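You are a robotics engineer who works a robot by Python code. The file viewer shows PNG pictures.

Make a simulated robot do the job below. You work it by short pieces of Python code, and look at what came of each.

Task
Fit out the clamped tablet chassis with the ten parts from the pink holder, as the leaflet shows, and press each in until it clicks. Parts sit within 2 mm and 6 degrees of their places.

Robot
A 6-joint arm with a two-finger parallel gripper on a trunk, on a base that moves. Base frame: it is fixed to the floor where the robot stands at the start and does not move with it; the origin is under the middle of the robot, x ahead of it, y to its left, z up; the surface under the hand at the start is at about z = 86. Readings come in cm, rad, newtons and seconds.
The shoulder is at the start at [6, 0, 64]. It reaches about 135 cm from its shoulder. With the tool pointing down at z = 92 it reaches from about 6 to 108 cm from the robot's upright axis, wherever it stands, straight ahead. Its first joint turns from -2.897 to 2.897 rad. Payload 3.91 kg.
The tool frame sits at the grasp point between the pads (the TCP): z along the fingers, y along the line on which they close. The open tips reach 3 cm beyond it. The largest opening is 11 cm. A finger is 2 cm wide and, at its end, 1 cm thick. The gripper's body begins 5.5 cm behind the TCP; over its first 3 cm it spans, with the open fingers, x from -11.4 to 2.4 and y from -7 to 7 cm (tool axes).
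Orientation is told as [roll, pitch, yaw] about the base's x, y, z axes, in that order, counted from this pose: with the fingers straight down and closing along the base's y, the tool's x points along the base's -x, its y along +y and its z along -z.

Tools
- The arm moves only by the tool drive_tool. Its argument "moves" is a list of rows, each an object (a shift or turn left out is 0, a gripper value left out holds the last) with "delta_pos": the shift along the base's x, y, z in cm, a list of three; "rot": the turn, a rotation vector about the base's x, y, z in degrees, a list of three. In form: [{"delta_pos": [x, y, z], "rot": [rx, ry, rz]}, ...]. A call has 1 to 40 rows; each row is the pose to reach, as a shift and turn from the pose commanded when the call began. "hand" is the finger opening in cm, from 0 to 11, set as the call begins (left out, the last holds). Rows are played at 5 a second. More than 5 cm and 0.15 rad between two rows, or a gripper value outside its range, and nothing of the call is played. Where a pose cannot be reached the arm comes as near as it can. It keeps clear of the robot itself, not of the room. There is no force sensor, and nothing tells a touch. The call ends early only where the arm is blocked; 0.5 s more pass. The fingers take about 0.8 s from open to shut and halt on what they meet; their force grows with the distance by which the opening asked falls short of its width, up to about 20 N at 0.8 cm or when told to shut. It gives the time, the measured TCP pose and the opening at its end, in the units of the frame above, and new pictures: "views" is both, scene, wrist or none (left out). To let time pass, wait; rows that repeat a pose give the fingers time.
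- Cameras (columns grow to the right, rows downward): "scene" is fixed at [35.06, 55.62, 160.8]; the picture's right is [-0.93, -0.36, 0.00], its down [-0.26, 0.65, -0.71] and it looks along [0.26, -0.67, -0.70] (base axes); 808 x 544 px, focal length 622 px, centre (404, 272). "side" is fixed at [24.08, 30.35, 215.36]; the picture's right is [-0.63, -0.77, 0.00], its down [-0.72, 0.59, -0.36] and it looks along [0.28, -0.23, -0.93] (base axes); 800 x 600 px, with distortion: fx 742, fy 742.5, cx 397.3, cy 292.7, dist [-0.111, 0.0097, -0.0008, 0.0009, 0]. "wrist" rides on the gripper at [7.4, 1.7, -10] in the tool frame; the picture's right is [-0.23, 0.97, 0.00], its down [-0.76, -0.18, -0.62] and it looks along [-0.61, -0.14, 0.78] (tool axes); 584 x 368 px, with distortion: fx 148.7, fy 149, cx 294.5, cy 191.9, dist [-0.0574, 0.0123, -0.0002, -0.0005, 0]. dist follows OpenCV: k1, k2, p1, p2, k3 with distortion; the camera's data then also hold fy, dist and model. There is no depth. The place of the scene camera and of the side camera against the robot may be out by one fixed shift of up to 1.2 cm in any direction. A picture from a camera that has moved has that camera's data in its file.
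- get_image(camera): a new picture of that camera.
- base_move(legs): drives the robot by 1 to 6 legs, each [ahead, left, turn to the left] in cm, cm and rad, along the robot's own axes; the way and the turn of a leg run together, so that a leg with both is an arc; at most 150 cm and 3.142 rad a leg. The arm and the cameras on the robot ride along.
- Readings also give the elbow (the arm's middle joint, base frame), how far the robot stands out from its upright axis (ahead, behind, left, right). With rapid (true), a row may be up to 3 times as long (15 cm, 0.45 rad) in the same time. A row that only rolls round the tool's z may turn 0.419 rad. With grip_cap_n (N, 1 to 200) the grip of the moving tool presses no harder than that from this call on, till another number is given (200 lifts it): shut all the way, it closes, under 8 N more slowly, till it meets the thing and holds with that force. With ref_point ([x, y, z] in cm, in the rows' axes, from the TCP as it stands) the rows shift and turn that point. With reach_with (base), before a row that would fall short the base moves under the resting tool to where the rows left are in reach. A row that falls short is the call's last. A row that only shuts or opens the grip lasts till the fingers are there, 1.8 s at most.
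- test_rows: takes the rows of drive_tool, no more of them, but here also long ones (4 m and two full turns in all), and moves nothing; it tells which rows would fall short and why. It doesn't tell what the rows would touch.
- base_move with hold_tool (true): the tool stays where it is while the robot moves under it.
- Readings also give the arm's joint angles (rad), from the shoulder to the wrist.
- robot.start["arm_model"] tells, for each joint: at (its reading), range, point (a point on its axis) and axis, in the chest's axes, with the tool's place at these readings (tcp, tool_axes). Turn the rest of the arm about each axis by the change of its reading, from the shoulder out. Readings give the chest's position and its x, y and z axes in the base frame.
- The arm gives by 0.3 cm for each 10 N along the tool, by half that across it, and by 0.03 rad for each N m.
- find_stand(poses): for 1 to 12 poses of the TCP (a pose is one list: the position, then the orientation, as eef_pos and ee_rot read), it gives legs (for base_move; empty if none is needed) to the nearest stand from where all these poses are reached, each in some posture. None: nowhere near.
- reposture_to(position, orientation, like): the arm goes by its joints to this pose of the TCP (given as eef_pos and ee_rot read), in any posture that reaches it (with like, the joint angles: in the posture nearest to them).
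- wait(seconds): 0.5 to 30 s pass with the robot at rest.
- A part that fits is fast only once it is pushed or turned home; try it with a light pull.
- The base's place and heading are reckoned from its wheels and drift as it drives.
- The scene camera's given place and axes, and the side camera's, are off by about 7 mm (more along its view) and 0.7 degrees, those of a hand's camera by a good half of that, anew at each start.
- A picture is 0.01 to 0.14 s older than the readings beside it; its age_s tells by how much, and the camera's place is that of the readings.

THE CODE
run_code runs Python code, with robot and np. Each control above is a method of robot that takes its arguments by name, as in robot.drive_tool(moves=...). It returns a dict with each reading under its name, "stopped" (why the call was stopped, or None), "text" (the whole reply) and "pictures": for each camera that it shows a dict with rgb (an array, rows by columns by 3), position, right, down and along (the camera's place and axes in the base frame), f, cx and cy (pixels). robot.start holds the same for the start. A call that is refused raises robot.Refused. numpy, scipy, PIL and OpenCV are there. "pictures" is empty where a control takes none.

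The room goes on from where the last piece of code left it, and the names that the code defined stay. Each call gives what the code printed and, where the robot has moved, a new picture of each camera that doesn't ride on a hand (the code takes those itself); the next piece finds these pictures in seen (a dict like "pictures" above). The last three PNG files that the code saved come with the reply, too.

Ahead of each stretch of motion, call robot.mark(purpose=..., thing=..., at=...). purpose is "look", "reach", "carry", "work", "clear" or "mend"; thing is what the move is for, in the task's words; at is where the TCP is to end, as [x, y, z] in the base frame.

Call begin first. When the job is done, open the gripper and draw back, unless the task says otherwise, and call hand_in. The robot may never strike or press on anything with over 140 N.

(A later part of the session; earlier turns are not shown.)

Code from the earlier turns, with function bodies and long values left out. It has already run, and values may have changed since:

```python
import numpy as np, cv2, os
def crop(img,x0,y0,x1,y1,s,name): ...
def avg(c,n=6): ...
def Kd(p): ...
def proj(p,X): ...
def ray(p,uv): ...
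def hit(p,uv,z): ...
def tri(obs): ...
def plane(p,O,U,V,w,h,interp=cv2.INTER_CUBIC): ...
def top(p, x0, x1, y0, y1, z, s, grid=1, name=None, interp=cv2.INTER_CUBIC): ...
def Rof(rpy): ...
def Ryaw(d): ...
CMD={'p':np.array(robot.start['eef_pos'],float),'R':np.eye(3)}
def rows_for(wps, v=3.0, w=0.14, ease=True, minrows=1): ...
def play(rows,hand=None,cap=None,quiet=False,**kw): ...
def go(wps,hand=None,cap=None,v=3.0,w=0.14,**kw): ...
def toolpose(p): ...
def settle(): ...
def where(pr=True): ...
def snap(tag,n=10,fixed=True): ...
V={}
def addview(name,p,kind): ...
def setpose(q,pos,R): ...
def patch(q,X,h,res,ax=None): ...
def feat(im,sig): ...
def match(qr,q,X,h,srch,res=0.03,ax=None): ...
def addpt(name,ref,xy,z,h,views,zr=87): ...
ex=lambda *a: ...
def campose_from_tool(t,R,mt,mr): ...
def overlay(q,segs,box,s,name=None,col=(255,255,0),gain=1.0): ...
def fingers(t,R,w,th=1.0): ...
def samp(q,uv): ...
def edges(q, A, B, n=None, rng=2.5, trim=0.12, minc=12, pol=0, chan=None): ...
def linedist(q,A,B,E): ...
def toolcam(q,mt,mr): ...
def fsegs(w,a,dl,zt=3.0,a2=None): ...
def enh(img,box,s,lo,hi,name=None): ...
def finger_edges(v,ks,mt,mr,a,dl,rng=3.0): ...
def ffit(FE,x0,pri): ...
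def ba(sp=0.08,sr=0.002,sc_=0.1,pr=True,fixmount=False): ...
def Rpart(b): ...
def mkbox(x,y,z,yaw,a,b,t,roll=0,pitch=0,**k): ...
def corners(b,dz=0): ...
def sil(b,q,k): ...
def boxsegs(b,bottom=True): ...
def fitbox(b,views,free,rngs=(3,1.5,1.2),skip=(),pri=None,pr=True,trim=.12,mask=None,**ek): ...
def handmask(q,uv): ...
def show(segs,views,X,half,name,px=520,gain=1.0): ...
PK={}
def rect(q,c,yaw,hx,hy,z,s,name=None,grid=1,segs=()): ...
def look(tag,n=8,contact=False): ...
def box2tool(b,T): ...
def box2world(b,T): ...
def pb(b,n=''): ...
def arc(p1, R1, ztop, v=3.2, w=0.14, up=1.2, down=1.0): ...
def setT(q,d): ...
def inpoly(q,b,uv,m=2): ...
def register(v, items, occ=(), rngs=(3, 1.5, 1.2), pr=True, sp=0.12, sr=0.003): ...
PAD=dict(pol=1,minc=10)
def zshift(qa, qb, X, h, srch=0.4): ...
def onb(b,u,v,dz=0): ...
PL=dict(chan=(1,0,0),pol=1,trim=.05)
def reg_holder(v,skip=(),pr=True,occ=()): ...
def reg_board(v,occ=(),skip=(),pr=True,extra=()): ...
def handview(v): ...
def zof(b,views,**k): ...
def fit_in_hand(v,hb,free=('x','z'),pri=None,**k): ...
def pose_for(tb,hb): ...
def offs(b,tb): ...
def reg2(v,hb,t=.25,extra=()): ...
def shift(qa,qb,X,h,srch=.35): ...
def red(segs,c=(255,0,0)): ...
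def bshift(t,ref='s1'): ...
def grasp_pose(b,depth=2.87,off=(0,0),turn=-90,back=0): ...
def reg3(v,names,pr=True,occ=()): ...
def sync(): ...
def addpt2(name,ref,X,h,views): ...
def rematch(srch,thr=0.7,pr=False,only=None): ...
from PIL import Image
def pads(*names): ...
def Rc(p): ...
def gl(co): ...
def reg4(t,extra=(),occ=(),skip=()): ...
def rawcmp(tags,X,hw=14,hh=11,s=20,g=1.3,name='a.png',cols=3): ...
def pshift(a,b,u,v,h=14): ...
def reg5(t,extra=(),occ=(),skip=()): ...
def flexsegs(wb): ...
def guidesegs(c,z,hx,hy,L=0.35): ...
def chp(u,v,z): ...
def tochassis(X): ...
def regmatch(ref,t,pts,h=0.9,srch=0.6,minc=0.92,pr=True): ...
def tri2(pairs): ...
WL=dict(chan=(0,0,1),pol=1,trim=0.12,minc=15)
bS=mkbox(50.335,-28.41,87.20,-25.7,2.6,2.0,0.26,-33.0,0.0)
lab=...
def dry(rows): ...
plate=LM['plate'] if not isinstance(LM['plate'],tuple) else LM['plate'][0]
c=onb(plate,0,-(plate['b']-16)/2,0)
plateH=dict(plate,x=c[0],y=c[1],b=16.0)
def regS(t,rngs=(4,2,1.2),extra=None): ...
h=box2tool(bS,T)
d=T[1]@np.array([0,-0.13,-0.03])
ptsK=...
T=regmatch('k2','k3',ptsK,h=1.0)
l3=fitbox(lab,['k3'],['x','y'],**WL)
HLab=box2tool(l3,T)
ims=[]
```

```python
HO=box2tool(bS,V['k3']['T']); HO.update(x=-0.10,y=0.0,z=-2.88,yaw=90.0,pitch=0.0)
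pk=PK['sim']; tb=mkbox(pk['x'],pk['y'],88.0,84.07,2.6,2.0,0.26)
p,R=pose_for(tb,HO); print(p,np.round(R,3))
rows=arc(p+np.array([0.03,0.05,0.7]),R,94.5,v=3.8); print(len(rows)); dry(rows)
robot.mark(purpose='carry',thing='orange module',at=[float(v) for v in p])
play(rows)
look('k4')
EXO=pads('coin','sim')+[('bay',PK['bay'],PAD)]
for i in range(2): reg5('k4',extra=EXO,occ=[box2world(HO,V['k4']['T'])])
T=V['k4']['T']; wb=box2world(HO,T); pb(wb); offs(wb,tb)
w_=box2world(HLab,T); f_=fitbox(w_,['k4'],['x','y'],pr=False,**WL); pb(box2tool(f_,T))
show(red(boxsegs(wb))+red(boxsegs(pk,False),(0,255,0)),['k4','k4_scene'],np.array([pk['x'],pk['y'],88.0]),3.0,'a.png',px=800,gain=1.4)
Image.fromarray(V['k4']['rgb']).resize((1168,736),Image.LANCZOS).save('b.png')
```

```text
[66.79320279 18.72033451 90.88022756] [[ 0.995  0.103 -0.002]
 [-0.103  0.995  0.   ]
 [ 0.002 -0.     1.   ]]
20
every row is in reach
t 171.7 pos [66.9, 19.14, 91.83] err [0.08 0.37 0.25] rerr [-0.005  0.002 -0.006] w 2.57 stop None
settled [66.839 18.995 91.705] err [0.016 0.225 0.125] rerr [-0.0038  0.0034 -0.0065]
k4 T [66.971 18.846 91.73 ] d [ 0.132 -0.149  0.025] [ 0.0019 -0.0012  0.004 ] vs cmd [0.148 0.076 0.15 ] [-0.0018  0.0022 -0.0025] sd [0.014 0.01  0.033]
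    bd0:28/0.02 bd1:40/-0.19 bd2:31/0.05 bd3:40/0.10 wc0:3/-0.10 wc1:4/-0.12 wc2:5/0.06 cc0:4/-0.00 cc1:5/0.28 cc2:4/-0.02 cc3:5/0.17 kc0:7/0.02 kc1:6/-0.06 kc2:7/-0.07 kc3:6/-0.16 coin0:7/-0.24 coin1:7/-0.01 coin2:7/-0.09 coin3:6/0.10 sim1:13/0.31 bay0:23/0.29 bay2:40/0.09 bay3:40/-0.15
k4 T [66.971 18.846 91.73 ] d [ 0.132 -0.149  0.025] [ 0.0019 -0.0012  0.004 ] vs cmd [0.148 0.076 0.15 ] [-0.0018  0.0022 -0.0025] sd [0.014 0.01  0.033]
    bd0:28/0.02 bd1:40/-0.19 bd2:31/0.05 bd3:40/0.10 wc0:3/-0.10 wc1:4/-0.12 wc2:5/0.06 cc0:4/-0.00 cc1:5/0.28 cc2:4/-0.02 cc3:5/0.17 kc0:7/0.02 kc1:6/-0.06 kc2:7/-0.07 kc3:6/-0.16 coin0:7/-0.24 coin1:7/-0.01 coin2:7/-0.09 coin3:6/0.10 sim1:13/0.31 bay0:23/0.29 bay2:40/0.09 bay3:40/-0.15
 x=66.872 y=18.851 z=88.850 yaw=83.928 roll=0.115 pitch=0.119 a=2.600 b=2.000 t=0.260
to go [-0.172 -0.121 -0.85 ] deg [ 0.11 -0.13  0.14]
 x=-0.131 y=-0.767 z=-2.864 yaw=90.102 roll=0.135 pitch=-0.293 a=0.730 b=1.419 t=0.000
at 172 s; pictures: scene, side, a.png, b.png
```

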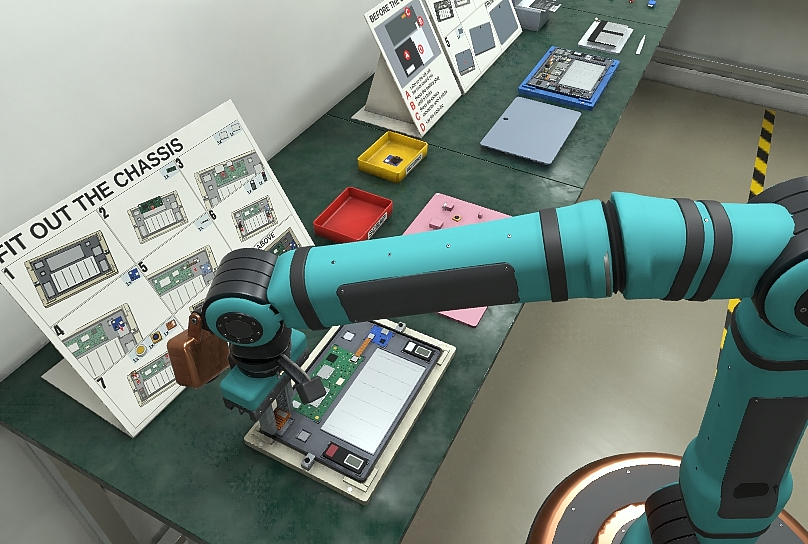

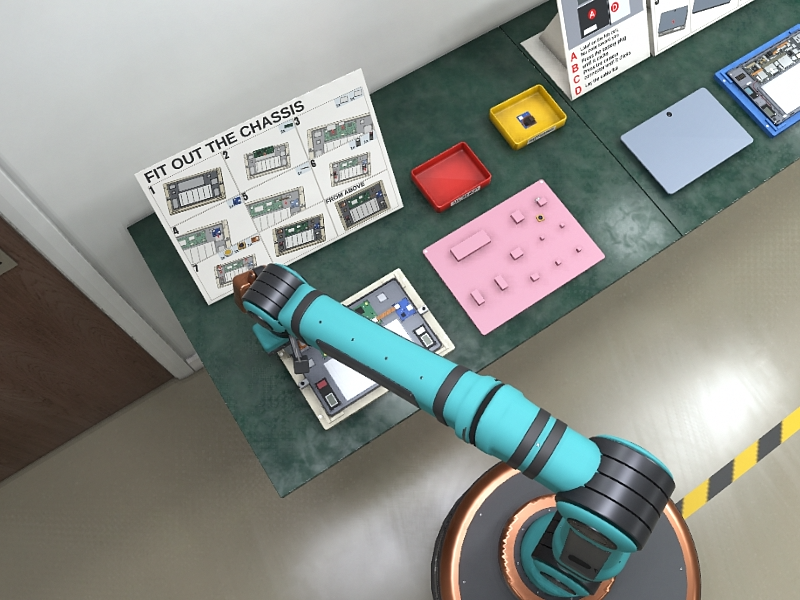

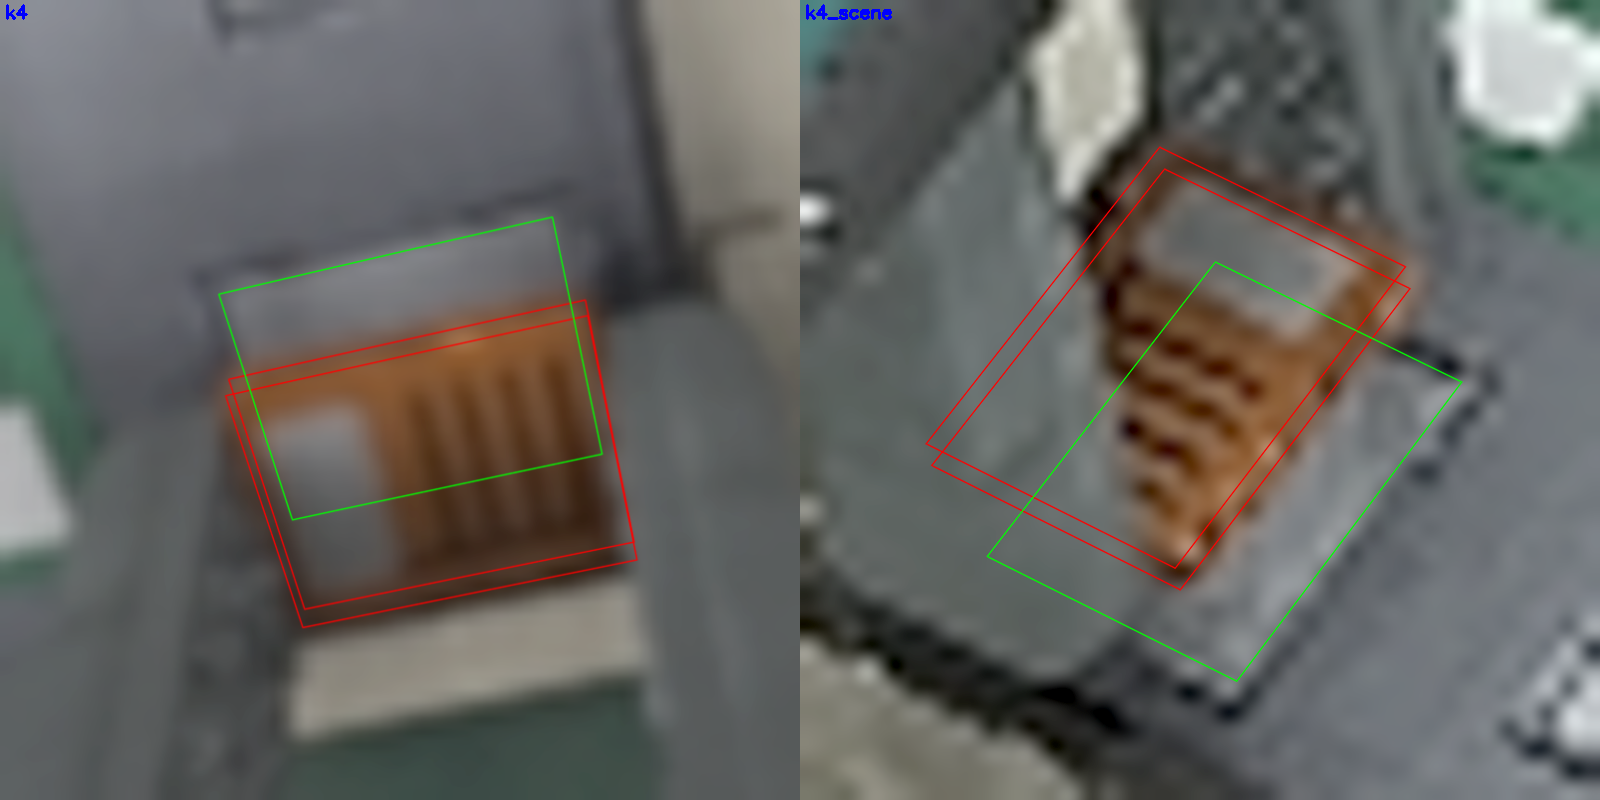

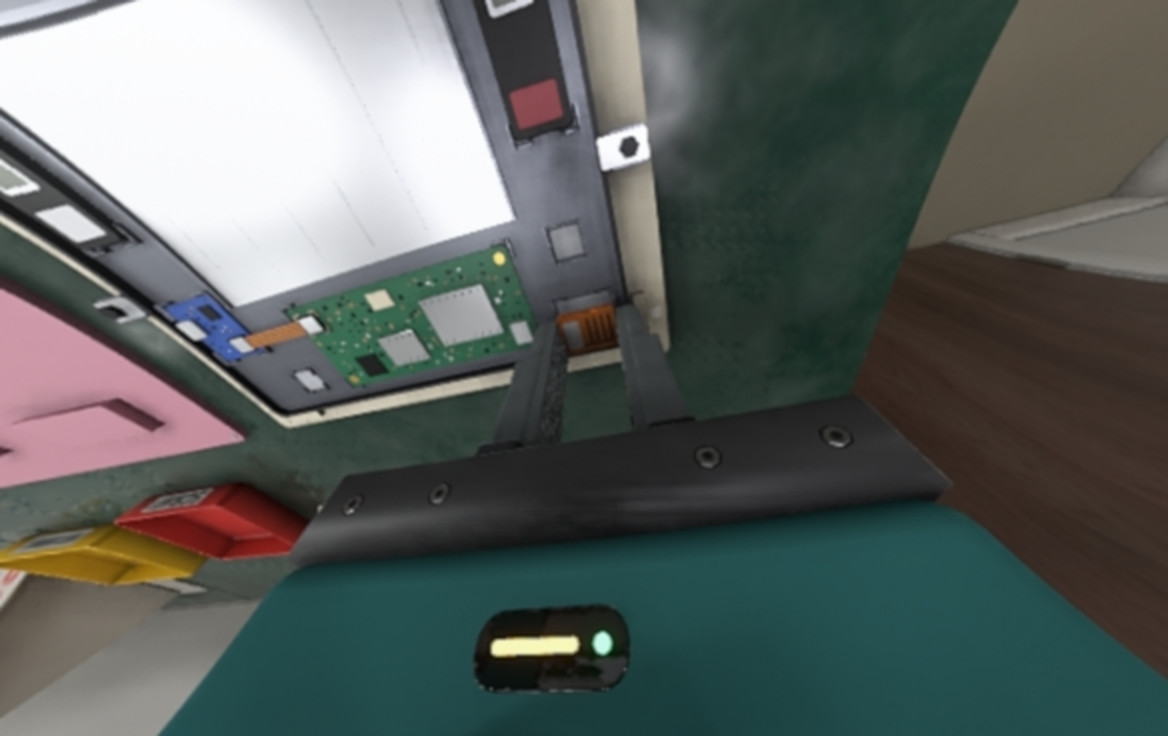

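```python
d,_=offs(wb,tb)
go([(CMD['p']+d+np.array([0.02,0,0.03]),CMD['R'])],v=0.6)
look('k5')
for i in range(2): reg5('k5',extra=EXO,occ=[box2world(HO,V['k5']['T'])])
T=V['k5']['T']; wb=box2world(HO,T); pb(wb); offs(wb,tb)
w_=box2world(HLab,T); f_=fitbox(w_,['k5_scene'],['x','y'],pr=False,**WL); print('scene-minus-wrist',round(f_['x']-w_['x'],3),round(f_['y']-w_['y'],3))
fitbox(pk,['k3_scene'],['x','y'],**PAD); pb(pk)
show(red(boxsegs(wb))+red(boxsegs(dict(pk,z=87.67,a=2.35,b=2.95),False),(0,255,0)),['k5','k5_scene'],np.array([pk['x'],pk['y'],87.8]),2.4,'a.png',px=800,gain=1.7)
show([],['k5','k5_scene'],np.array([pk['x'],pk['y'],87.8]),2.4,'b.png',px=800,gain=1.9)
```

```text
to go [-0.172 -0.121 -0.85 ] deg [ 0.11 -0.13  0.14]
t 172.5 pos [66.68, 18.78, 91.06] err [0.01 0.13 0.3 ] rerr [-0.005  0.002 -0.006] w 2.57 stop None
settled [66.838 18.74  90.987] err [0.167 0.091 0.227] rerr [-0.0039  0.0018 -0.0056]
k5 T [66.795 18.624 90.962] d [-0.043 -0.116 -0.025] [0.006  0.0048 0.0018] vs cmd [ 0.124 -0.026  0.202] [ 0.0021  0.0066 -0.0038] sd [0.013 0.01  0.03 ]
    bd0:24/0.05 bd1:40/-0.07 bd2:31/-0.01 bd3:36/0.14 wc1:4/0.12 wc2:5/0.04 cc0:4/-0.18 cc1:5/0.43 cc2:4/0.23 cc3:5/-0.16 kc0:8/-0.09 kc1:7/0.21 kc2:8/0.03 kc3:6/-0.15 coin0:7/0.03 coin1:7/-0.07 coin2:7/-0.25 coin3:7/0.10 bay0:25/0.34 bay1:3/-0.11 bay2:40/0.53 bay3:40/-0.34
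k5 T [66.797 18.622 90.975] d [-0.041 -0.118 -0.012] [0.0068 0.0046 0.0016] vs cmd [ 0.125 -0.027  0.215] [ 0.0029  0.0063 -0.004 ] sd [0.013 0.01  0.029]
    bd0:24/0.05 bd1:40/-0.07 bd2:31/-0.01 bd3:36/0.17 wc1:4/0.06 wc2:5/0.06 cc0:4/-0.20 cc1:5/0.42 cc2:4/0.24 cc3:5/-0.14 kc0:8/-0.10 kc1:7/0.20 kc2:8/0.04 kc3:6/-0.14 coin0:7/0.05 coin1:7/-0.13 coin2:7/-0.25 coin3:7/0.18 sim1:13/0.29 bay0:25/0.36 bay1:3/-0.11 bay2:40/0.46 bay3:40/-0.33
 x=66.686 y=18.641 z=88.095 yaw=83.839 roll=0.379 pitch=-0.127 a=2.600 b=2.000 t=0.260
to go [ 0.014  0.089 -0.095] deg [-0.17 -0.36  0.23]
scene-minus-wrist -0.067 -0.072
x=66.671±0.017 y=18.779±0.019
    k3_scene0:8/0.27 k3_scene1:11/-0.05 k3_scene2:8/0.13 k3_scene3:11/-0.06
 x=66.700 y=18.730 z=87.400 yaw=-5.929 roll=0.000 pitch=0.000 a=2.021 b=2.594 t=0.000
at 173 s; pictures: scene, side, a.png, b.png
```

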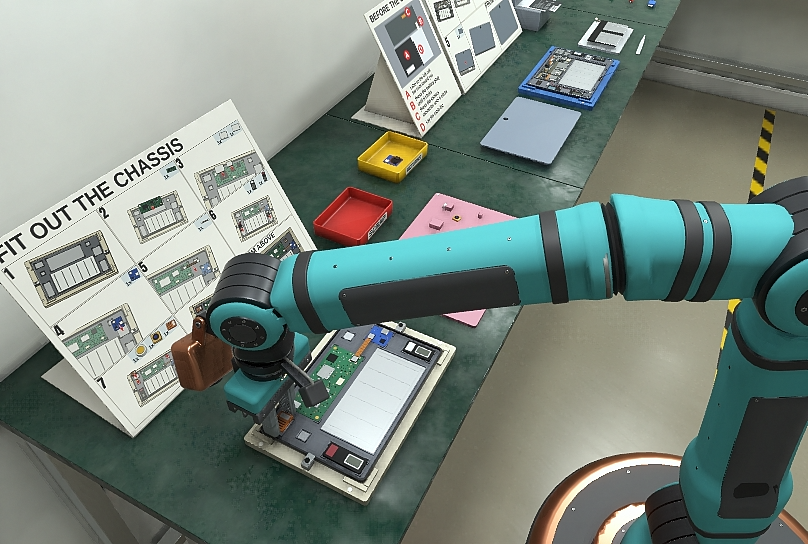

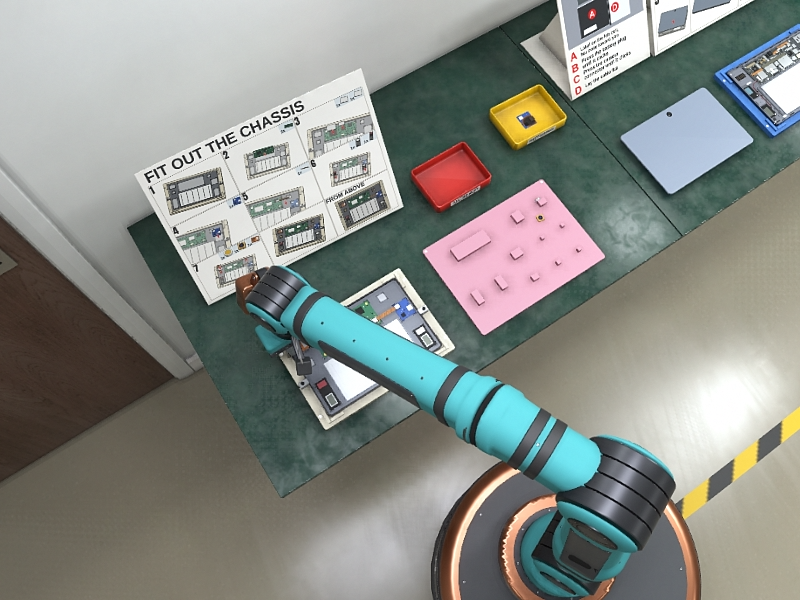

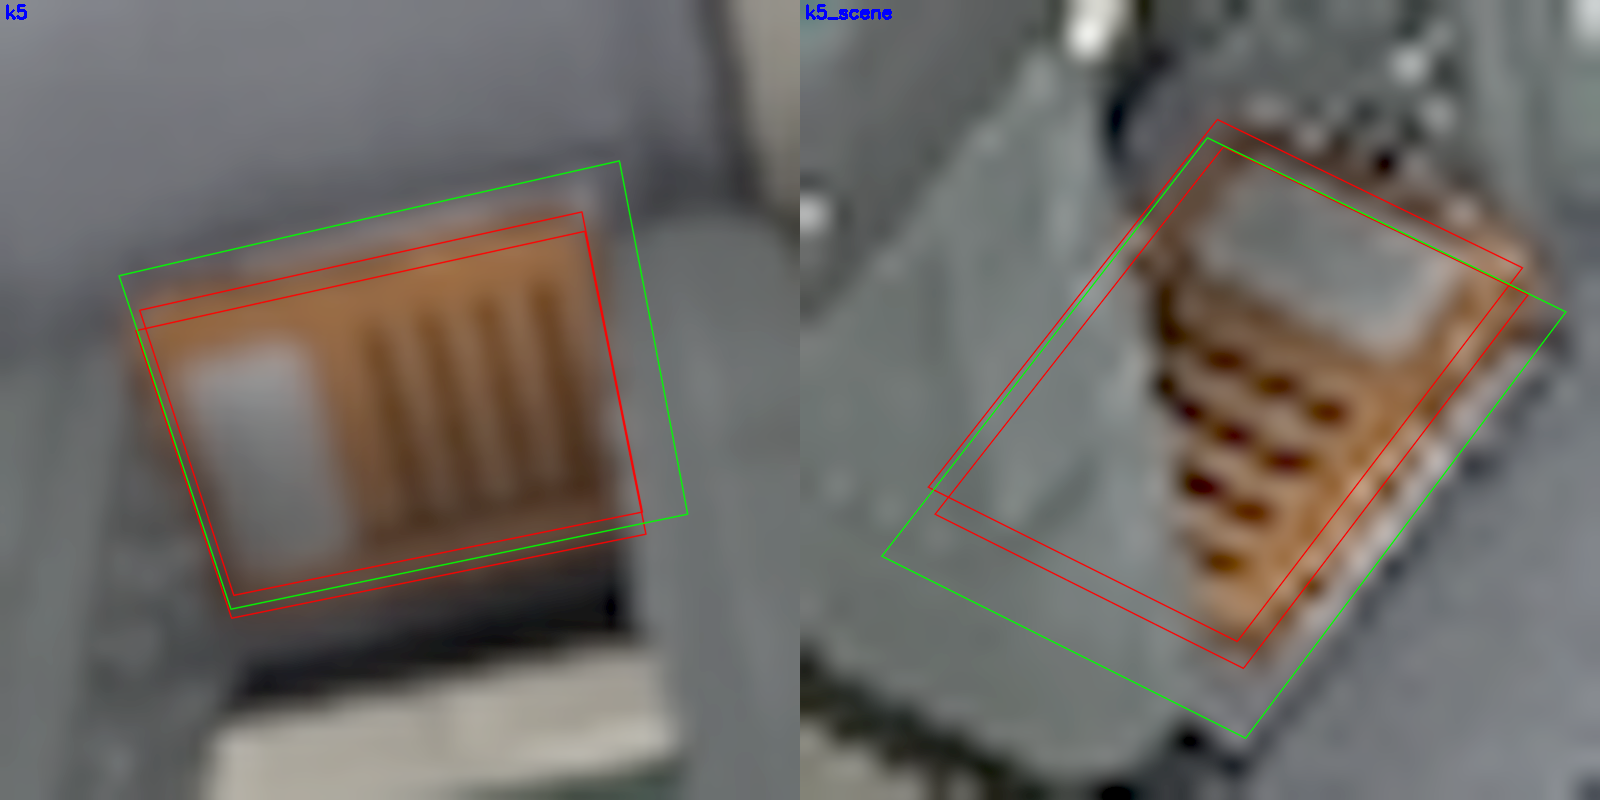

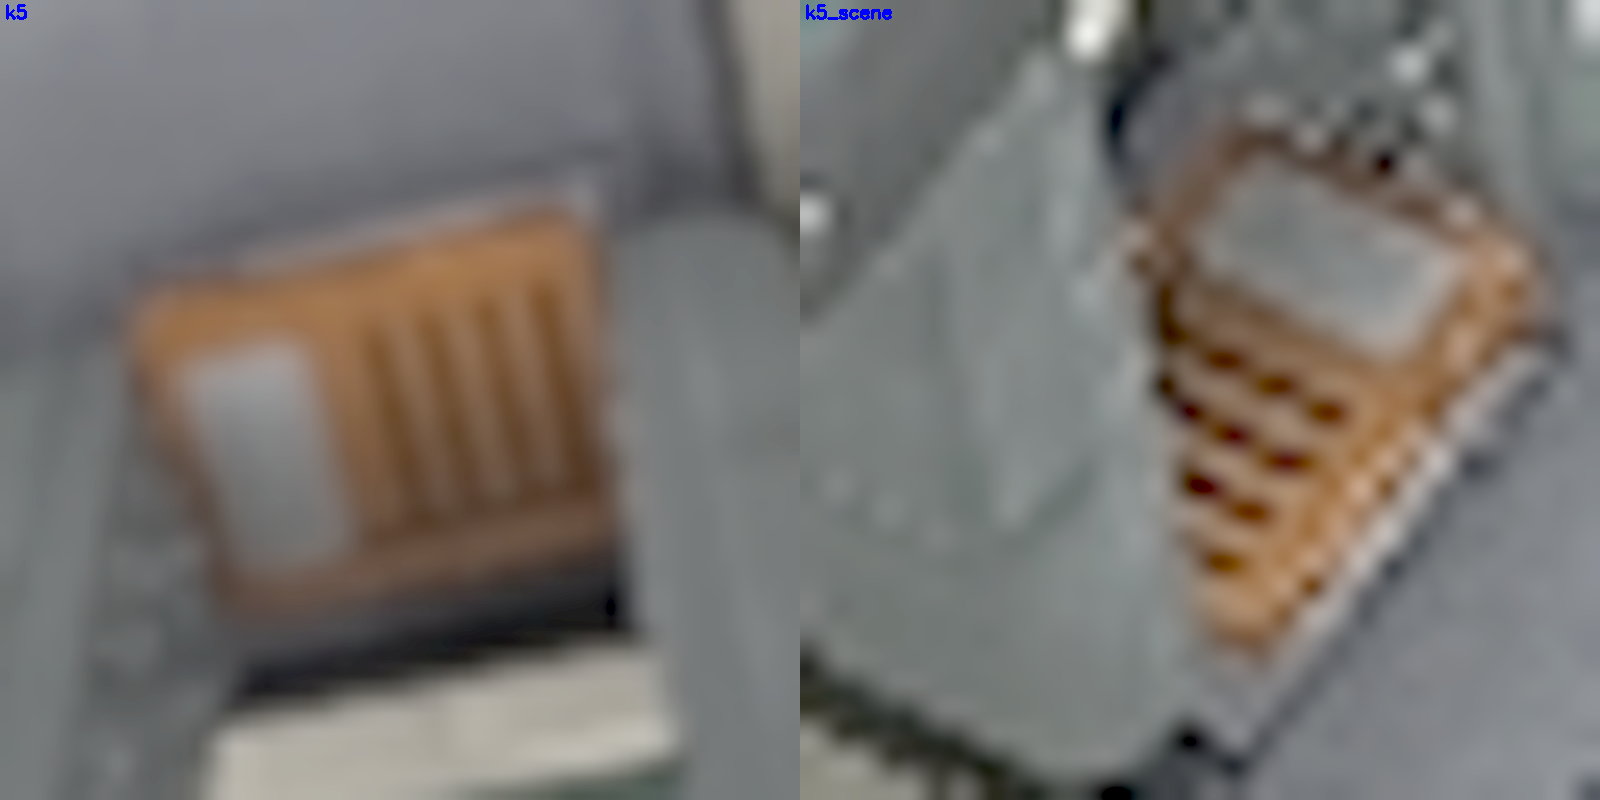

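```python
q=V['k4']
ptsO=[chp(-3.37,6.86,87.4),chp(-2,8.8,87.4),chp(-1.9,-0.75,87.7),chp(-2.15,5.75,87.53),chp(1.6,5.4,87.66),chp(-6.5,9.1,87.7),chp(-1.6,-5.15,87.85),chp(1.5,-3.85,87.62),chp(0,2.8,87.75)]
for uv,z in [((314,73),88.6),((329,155),87.1)]: ptsO.append(np.ravel(hit(q,np.array(uv,float),z)))
T=regmatch('k4','k5',ptsO); wb=box2world(HO,T); pb(wb); offs(wb,tb)
for t in ['k3','k4','k5']:
    T_=V[t]['T']; w_=box2world(HLab,T_)
    f_=fitbox(w_,[t],['x','y'],pr=False,chan=(-1,0,1),pol=1,trim=0.15,minc=10); pb(box2tool(f_,T_),t+' lab')
    w2=box2world(HO,T_); f2=fitbox(w2,[t],['x','y'],pr=True,chan=(1,0,-1),pol=1,trim=0.15,minc=10); pb(box2tool(f2,T_),t+' box')
    if t!='k3':
        f3_=fitbox(w_,[t+'_scene'],['x','y'],pr=False,chan=(-1,0,1),pol=1,trim=0.15,minc=10); print('   scene-minus-wrist label',round(f3_['x']-f_['x'],3),round(f3_['y']-f_['y'],3))
a=V['k3']['rgb'][143:185,270:320];b=V['k4']['rgb'][143:185,270:320];c=V['k5']['rgb'][143:185,270:320]
Image.fromarray(np.clip(np.hstack([a,b,c])*1.4,0,255).astype(np.uint8)).resize((150*11,42*11),Image.BICUBIC).save('b.png')
```

```text
k5 T [66.805 18.617 90.894] d [-0.033  -0.1231 -0.093   0.0034  0.0041  0.0028] n 11 res px [-0.09 -0.08 -0.02  0.1   0.04  0.05 -0.03 -0.    0.14  0.2  -0.02 -0.08
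  0.02 -0.11  0.    0.05  2.8  -1.04  0.06  0.07 -0.3  -0.07]
 x=66.696 y=18.625 z=88.014 yaw=83.913 roll=0.329 pitch=0.067 a=2.600 b=2.000 t=0.260
to go [ 0.005  0.105 -0.014] deg [ 0.03 -0.33  0.16]
k3 lab x=-0.101 y=-0.760 z=-2.853 yaw=90.102 roll=0.135 pitch=-0.293 a=0.730 b=1.419 t=0.000
x=50.258±0.901 y=-28.442±0.433
    k30:16/0.02
k3 box x=-0.044 y=0.001 z=-2.917 yaw=90.000 roll=0.135 pitch=0.000 a=2.600 b=2.000 t=0.260
k4 lab x=-0.144 y=-0.766 z=-2.864 yaw=90.102 roll=0.135 pitch=-0.293 a=0.730 b=1.419 t=0.000
x=66.833±0.106 y=18.855±0.994
    k40:16/-0.01
k4 box x=-0.139 y=0.000 z=-2.880 yaw=90.000 roll=0.135 pitch=0.000 a=2.600 b=2.000 t=0.260
   scene-minus-wrist label 0.004 -0.087
k5 lab x=-0.136 y=-0.763 z=-2.864 yaw=90.102 roll=0.135 pitch=-0.293 a=0.730 b=1.419 t=0.000
x=66.680±0.106 y=18.640±0.994
    k50:16/0.12 k52:13/0.42
k5 box x=-0.117 y=0.013 z=-2.880 yaw=90.000 roll=0.135 pitch=0.000 a=2.600 b=2.000 t=0.260
   scene-minus-wrist label -0.001 -0.081
at 173 s; pictures: b.png
```

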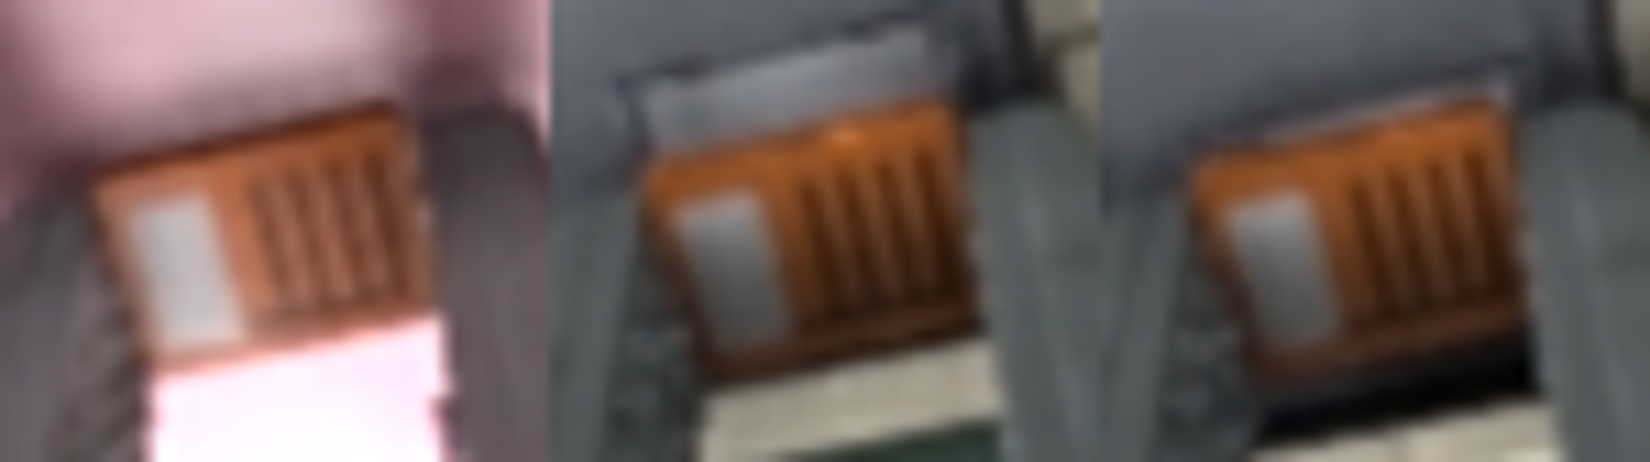

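```python
HO['x']=-0.125
go([(CMD['p']+np.array([0.02,0.13,-0.02]),CMD['R'])],v=0.5)
look('k6'); T=regmatch('k5','k6',ptsO); wb=box2world(HO,T); pb(wb); d,_=offs(wb,tb)
print(shift(V['k5_scene'],V['k6_scene'],onb(wb,-0.5,0,0),0.8))
if abs(d[0])<0.07 and -0.08<d[1]<0.05:
    robot.mark(purpose='clear',thing='orange module',at=[float(v) for v in CMD['p']])
    play([(CMD['p'],CMD['R'])],hand=3.0)
    look('k7'); T=regmatch('k6','k7',ptsO)
    WL2=dict(chan=(-1,0,1),pol=1,trim=0.15,minc=10)
    w_=box2world(HLab,V['k6']['T'])
    f6=fitbox(w_,['k6','k6_scene'],['x','y','z'],**WL2)
    f7=fitbox(dict(f6,z=f6['z']-0.2),['k7','k7_scene'],['x','y','z'],**WL2)
    show(red(boxsegs(dict(tb,z=87.78))),['k7','k7_scene'],np.array([pk['x'],pk['y'],87.8]),2.4,'a.png',px=800,gain=1.8)
```

```text
t 172.8 pos [66.66, 18.77, 91.07] err [-0.03 -0.01  0.33] rerr [-0.005  0.002 -0.006] w 2.57 stop None
settled [66.828 18.728 90.988] err [ 0.137 -0.052  0.248] rerr [-0.004   0.0017 -0.0058]
k6 T [66.783 18.604 90.896] d [-0.0457 -0.1232 -0.0926  0.0025  0.001   0.0023] n 11 res px [ 0.08 -0.03  0.   -0.02 -0.07 -0.03 -0.07  0.01  0.05 -0.   -0.09  0.09
  0.02  0.02  0.06 -0.01 -0.1  -0.03  0.06  0.    0.03 -0.01]
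 x=66.657 y=18.613 z=88.016 yaw=83.868 roll=0.143 pitch=0.104 a=2.600 b=2.000 t=0.260
to go [ 0.043  0.117 -0.016] deg [ 0.09 -0.15  0.2 ]
-0.024 -0.000 (0.96)
at 173 s; pictures: scene, side
```

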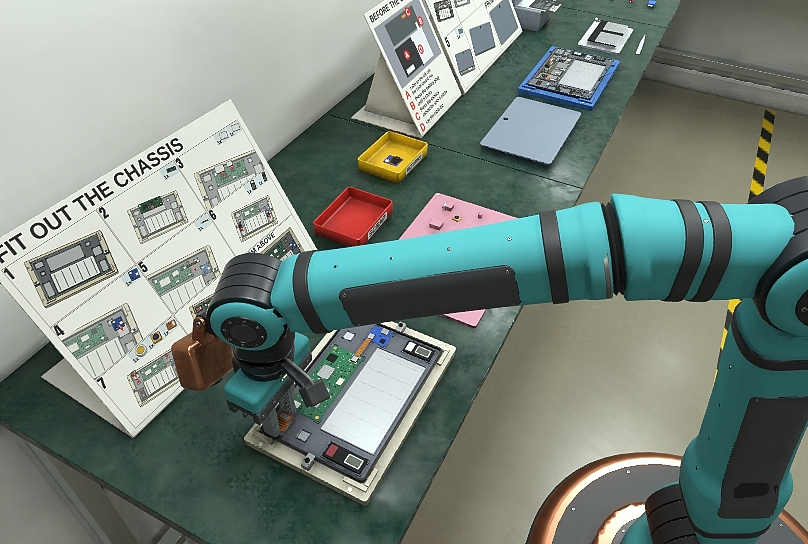

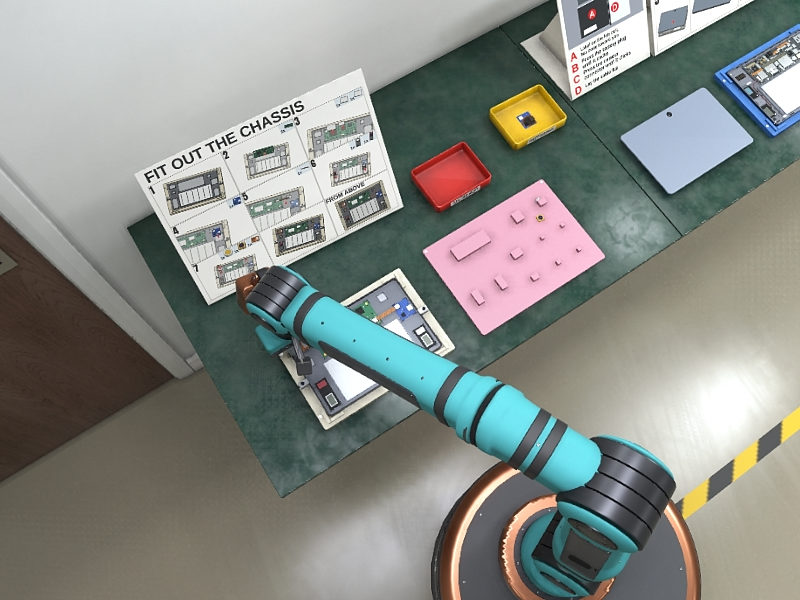

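```python
go([(CMD['p']+np.array([0.0,-0.03,0.17]),CMD['R'])],v=0.5)
look('k6'); T=regmatch('k5','k6',ptsO); wb=box2world(HO,T); pb(wb); d,_=offs(wb,tb); print(T[0]-CMD['p'])
print(shift(V['k5_scene'],V['k6_scene'],onb(wb,-0.5,0,0),0.8))
```

```text
t 173.4 pos [66.53, 18.74, 91.19] err [-0.16 -0.01  0.28] rerr [-0.005  0.002 -0.006] w 2.57 stop None
settled [66.715 18.621 91.018] err [ 0.023 -0.128  0.108] rerr [-0.0041  0.0017 -0.0067]
k6 T [66.681 18.595 91.074] d [-0.0335 -0.0262  0.0561  0.002   0.0014  0.0031] n 11 res px [-0.04 -0.04  0.01 -0.11 -0.11 -0.01 -0.01 -0.    0.2   0.02 -0.08  0.1
 -0.02  0.02  0.07 -0.04  2.8  -0.91  0.03  0.02  0.06  0.04]
 x=66.554 y=18.602 z=88.194 yaw=83.866 roll=0.168 pitch=0.136 a=2.600 b=2.000 t=0.260
to go [ 0.146  0.128 -0.194] deg [ 0.12 -0.18  0.2 ]
[-0.01033376 -0.1542737   0.16425552]
-0.060 -0.075 (0.96)
at 173 s; pictures: scene, side
```

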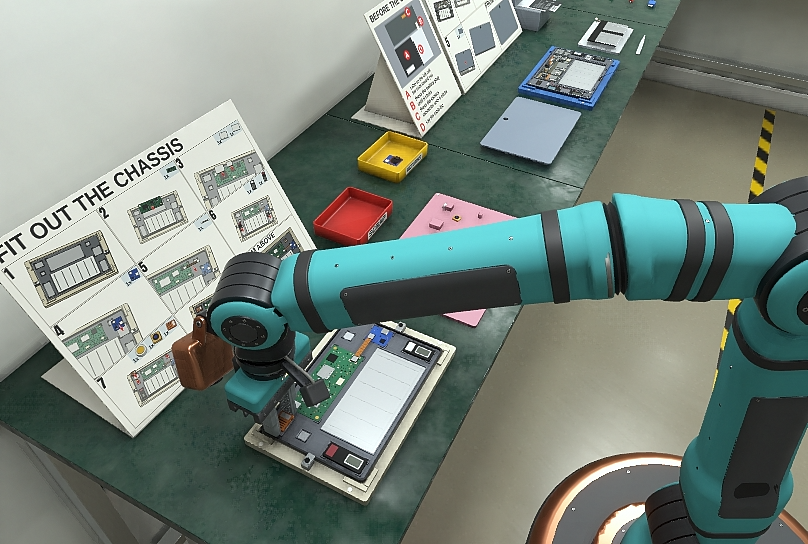

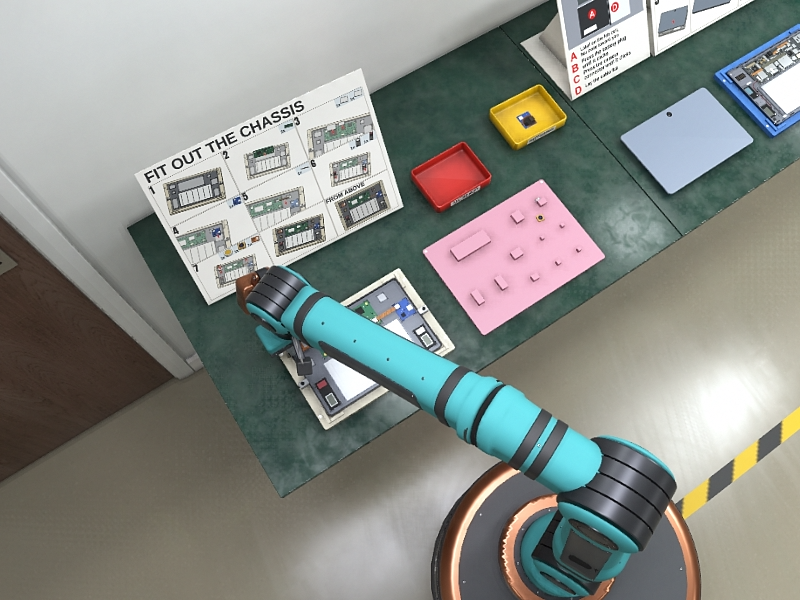

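```python
go([(CMD['p']+np.array([0.05,0.15,-0.13]),CMD['R'])],v=0.5)
look('k6'); T=regmatch('k5','k6',ptsO); wb=box2world(HO,T); pb(wb); d,_=offs(wb,tb); print(T[0]-CMD['p'])
print(shift(V['k5_scene'],V['k6_scene'],onb(wb,-0.5,0,0),0.8))
WL2=dict(chan=(-1,0,1),pol=1,trim=0.15,minc=10)
if abs(d[0])<0.07 and -0.09<d[1]<0.05:
    robot.mark(purpose='clear',thing='orange module',at=[float(v) for v in CMD['p']])
    play([(CMD['p'],CMD['R'])],hand=3.0)
    look('k7'); T=regmatch('k6','k7',ptsO)
    w_=box2world(HLab,V['k6']['T'])
    f6=fitbox(w_,['k6','k6_scene'],['x','y','z'],**WL2)
    f7=fitbox(dict(f6,z=f6['z']-0.2),['k7','k7_scene'],['x','y','z'],**WL2)
    show(red(boxsegs(dict(tb,z=87.78))),['k7','k7_scene'],np.array([pk['x'],pk['y'],87.8]),2.4,'a.png',px=800,gain=1.8)
```

```text
t 174.1 pos [66.54, 18.77, 91.22] err [-0.2  -0.13  0.44] rerr [-0.005  0.002 -0.006] w 2.57 stop None
settled [66.648 18.704 90.897] err [-0.093 -0.196  0.117] rerr [-0.0035  0.0016 -0.0057]
k6 T [66.678 18.623 90.895] d [ 0.0298 -0.0805 -0.0017  0.0027  0.0014  0.0022] n 11 res px [-0.02  0.02 -0.03 -0.24 -0.11 -0.04 -0.05 -0.03  0.07 -0.05 -0.03  0.04
  0.01  0.08  0.04 -0.02  0.76 -0.54  0.03  0.03  0.06  0.21]
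 x=66.552 y=18.634 z=88.015 yaw=83.869 roll=0.170 pitch=0.062 a=2.600 b=2.000 t=0.260
to go [ 0.149  0.096 -0.015] deg [ 0.04 -0.18  0.2 ]
[-0.06333066 -0.27610691  0.11524596]
-0.125  0.006 (0.96)
at 174 s; pictures: scene, side
```

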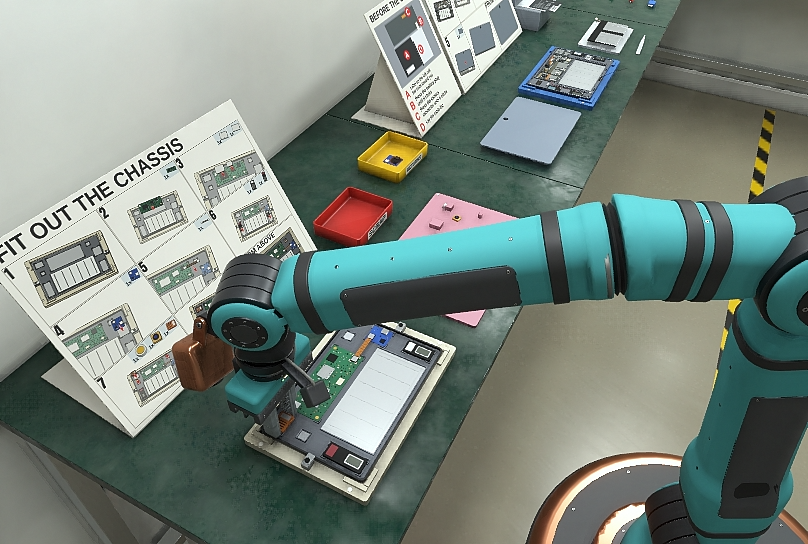

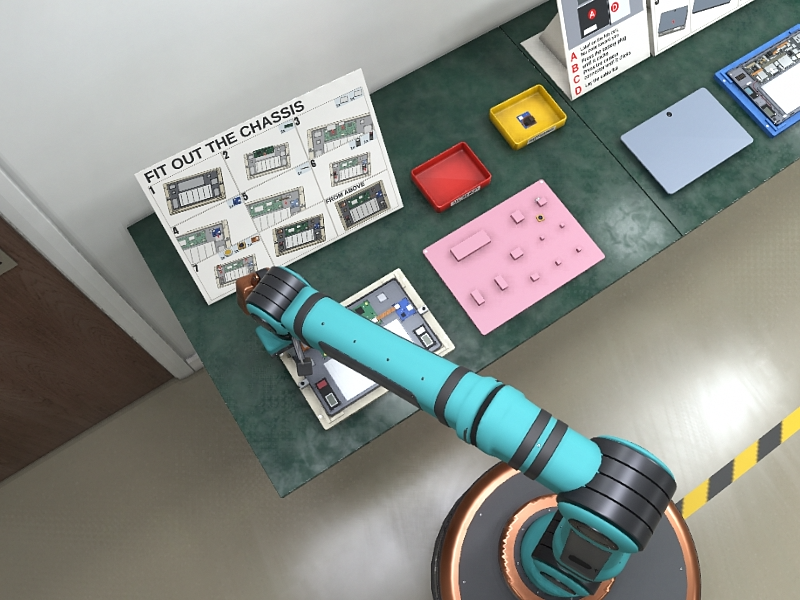

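```python
er=np.array([0.956,0.292,0]); et=np.array([-0.292,0.956,0])
def jq(): return np.array(robot.get_image(camera='side')['joint angles'])
print(jq())
go([(CMD['p']+0.17*er-0.03*et+np.array([0,0,0.03]),CMD['R'])],v=0.5)
print(jq())
look('k6'); T=regmatch('k5','k6',ptsO); wb=box2world(HO,T); pb(wb); d,_=offs(wb,tb); print(T[0]-CMD['p'])
print(shift(V['k5_scene'],V['k6_scene'],onb(wb,-0.5,0,0),0.8))
def release_O():
    global f6,f7
    robot.mark(purpose='clear',thing='orange module',at=[float(v) for v in CMD['p']])
    play([(CMD['p'],CMD['R'])],hand=3.0)
    look('k7'); T=regmatch('k6','k7',ptsO)
    w_=box2world(HLab,V['k6']['T'])
    f6=fitbox(w_,['k6','k6_scene'],['x','y','z'],**WL2)
    f7=fitbox(dict(f6,z=f6['z']-0.2),['k7','k7_scene'],['x','y','z'],**WL2)
    show(red(boxsegs(dict(tb,z=87.78))),['k7','k7_scene'],np.array([pk['x'],pk['y'],87.8]),2.4,'a.png',px=800,gain=1.8)
if abs(d[0])<0.07 and -0.09<d[1]<0.06: release_O()
```

```text
Traceback (most recent call last):
  File "code144", line 3, in <module>
    print(jq())
          ~~^^
  File "code144", line 2, in jq
    def jq(): return np.array(robot.get_image(camera='side')['joint angles'])
                              ~~~~~~~~~~~~~~~~~~~~~~~~~~~~~~^^^^^^^^^^^^^^^^
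KeyError: 'joint angles'
at 174 s; pictures: none, as the robot has not moved
```

```python
import time
robot.mark(purpose='carry',thing='orange module',at=[66.85,18.73,90.85])
go([(CMD['p']+0.17*er-0.03*et+[0,0,0.03],CMD['R'])],v=0.5)
look('k7'); T=regmatch('k5','k7',ptsO); wb=box2world(HO,T); d,_=offs(wb,tb); print(wb)
```

```text
t 174.7 pos [66.8, 18.95, 90.99] err [-0.11  0.03  0.18] rerr [-0.005  0.002 -0.006] w 2.57 stop None
settled [66.774 18.869 90.911] err [-0.138 -0.051  0.101] rerr [-0.0063  0.0022 -0.0052]
k7 T [66.848 18.736 90.872] d [ 0.0734 -0.1336 -0.0384  0.0025  0.0013  0.0025] n 11 res px [-0.05  0.08 -0.02 -0.07 -0.   -0.    0.05  0.12 -0.15 -0.17 -0.02  0.05
 -0.04  0.03  0.1  -0.03 -0.76 -0.12  0.06 -0.03  0.34  0.96]
to go [-0.02  -0.008  0.008] deg [ 0.22 -0.2   0.15]
{'x': np.float64(66.72027976334861), 'y': np.float64(18.73748292888089), 'z': np.float64(87.9923976661538), 'yaw': np.float64(83.9166267992379), 'a': 2.6, 'b': 2.0, 't': 0.26, 'roll': np.float64(0.17348410041257914), 'pitch': np.float64(0.23831729060939005)}
at 175 s; pictures: scene, side
```

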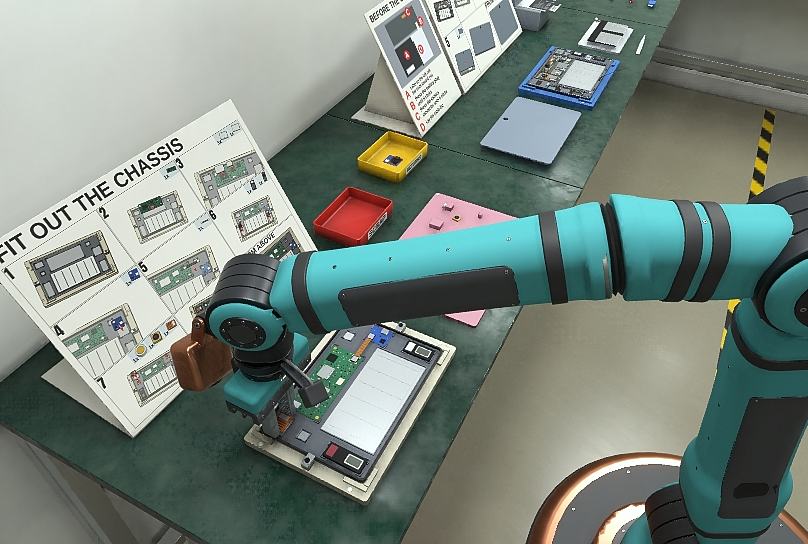

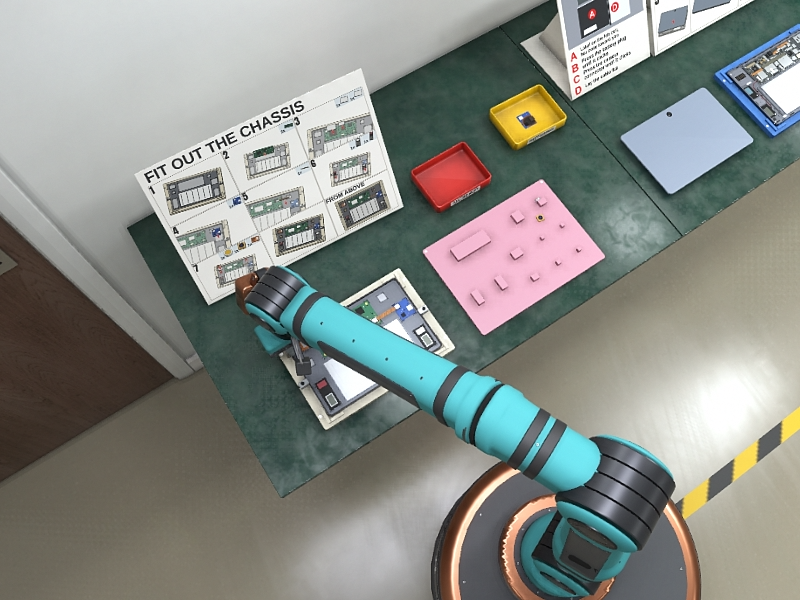

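```python
robot.mark(purpose='clear',thing='orange module',at=[66.85,18.73,90.87])
Lb0=box2world(HLab,T); print(Lb0)
play([(CMD['p'],CMD['R'])],hand=3.0)
look('k8'); T8=regmatch('k5','k8',ptsO)
L8=fitbox(dict(Lb0,z=87.85),['k8'],['x','y','z'],**WL2)
show(boxsegs(dict(tb,z=87.8))+boxsegs(L8),['k7','k8'],[tb['x'],tb['y'],87.8],2.6,'a.png',px=800)
```

```text
{'x': np.float64(66.67890878851665), 'y': np.float64(17.96689656619276), 'z': np.float64(88.01212728322578), 'yaw': np.float64(84.01890787426852), 'a': np.float64(0.7299618080289269), 'b': np.float64(1.418764746804565), 't': 0, 'roll': np.float64(0.17390997601831082), 'pitch': np.float64(-0.05448481468913747)}
t 176.1 pos [66.79, 19.0, 90.99] err [-0.12  0.08  0.18] rerr [ 0.002 -0.003  0.002] w 3.07 stop None
settled [66.842 18.953 90.916] err [-0.071  0.033  0.106] rerr [-0.0022 -0.004   0.0009]
k8 T [66.839 18.782 90.904] d [-0.0025 -0.1712 -0.0127  0.0029  0.002   0.0036] n 11 res px [-0.    0.04 -0.01 -0.18 -0.   -0.05  0.02  0.02  0.22 -0.02 -0.03 -0.02
 -0.04  0.04  0.03 -0.1  -0.05  0.05 -0.03  0.05  0.27  1.78]
x=66.875±0.127 y=17.892±0.064 z=87.184±0.283
    k80:4/0.00 k81:3/-0.01 k83:7/-0.02
at 176 s; pictures: scene, side, a.png
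```

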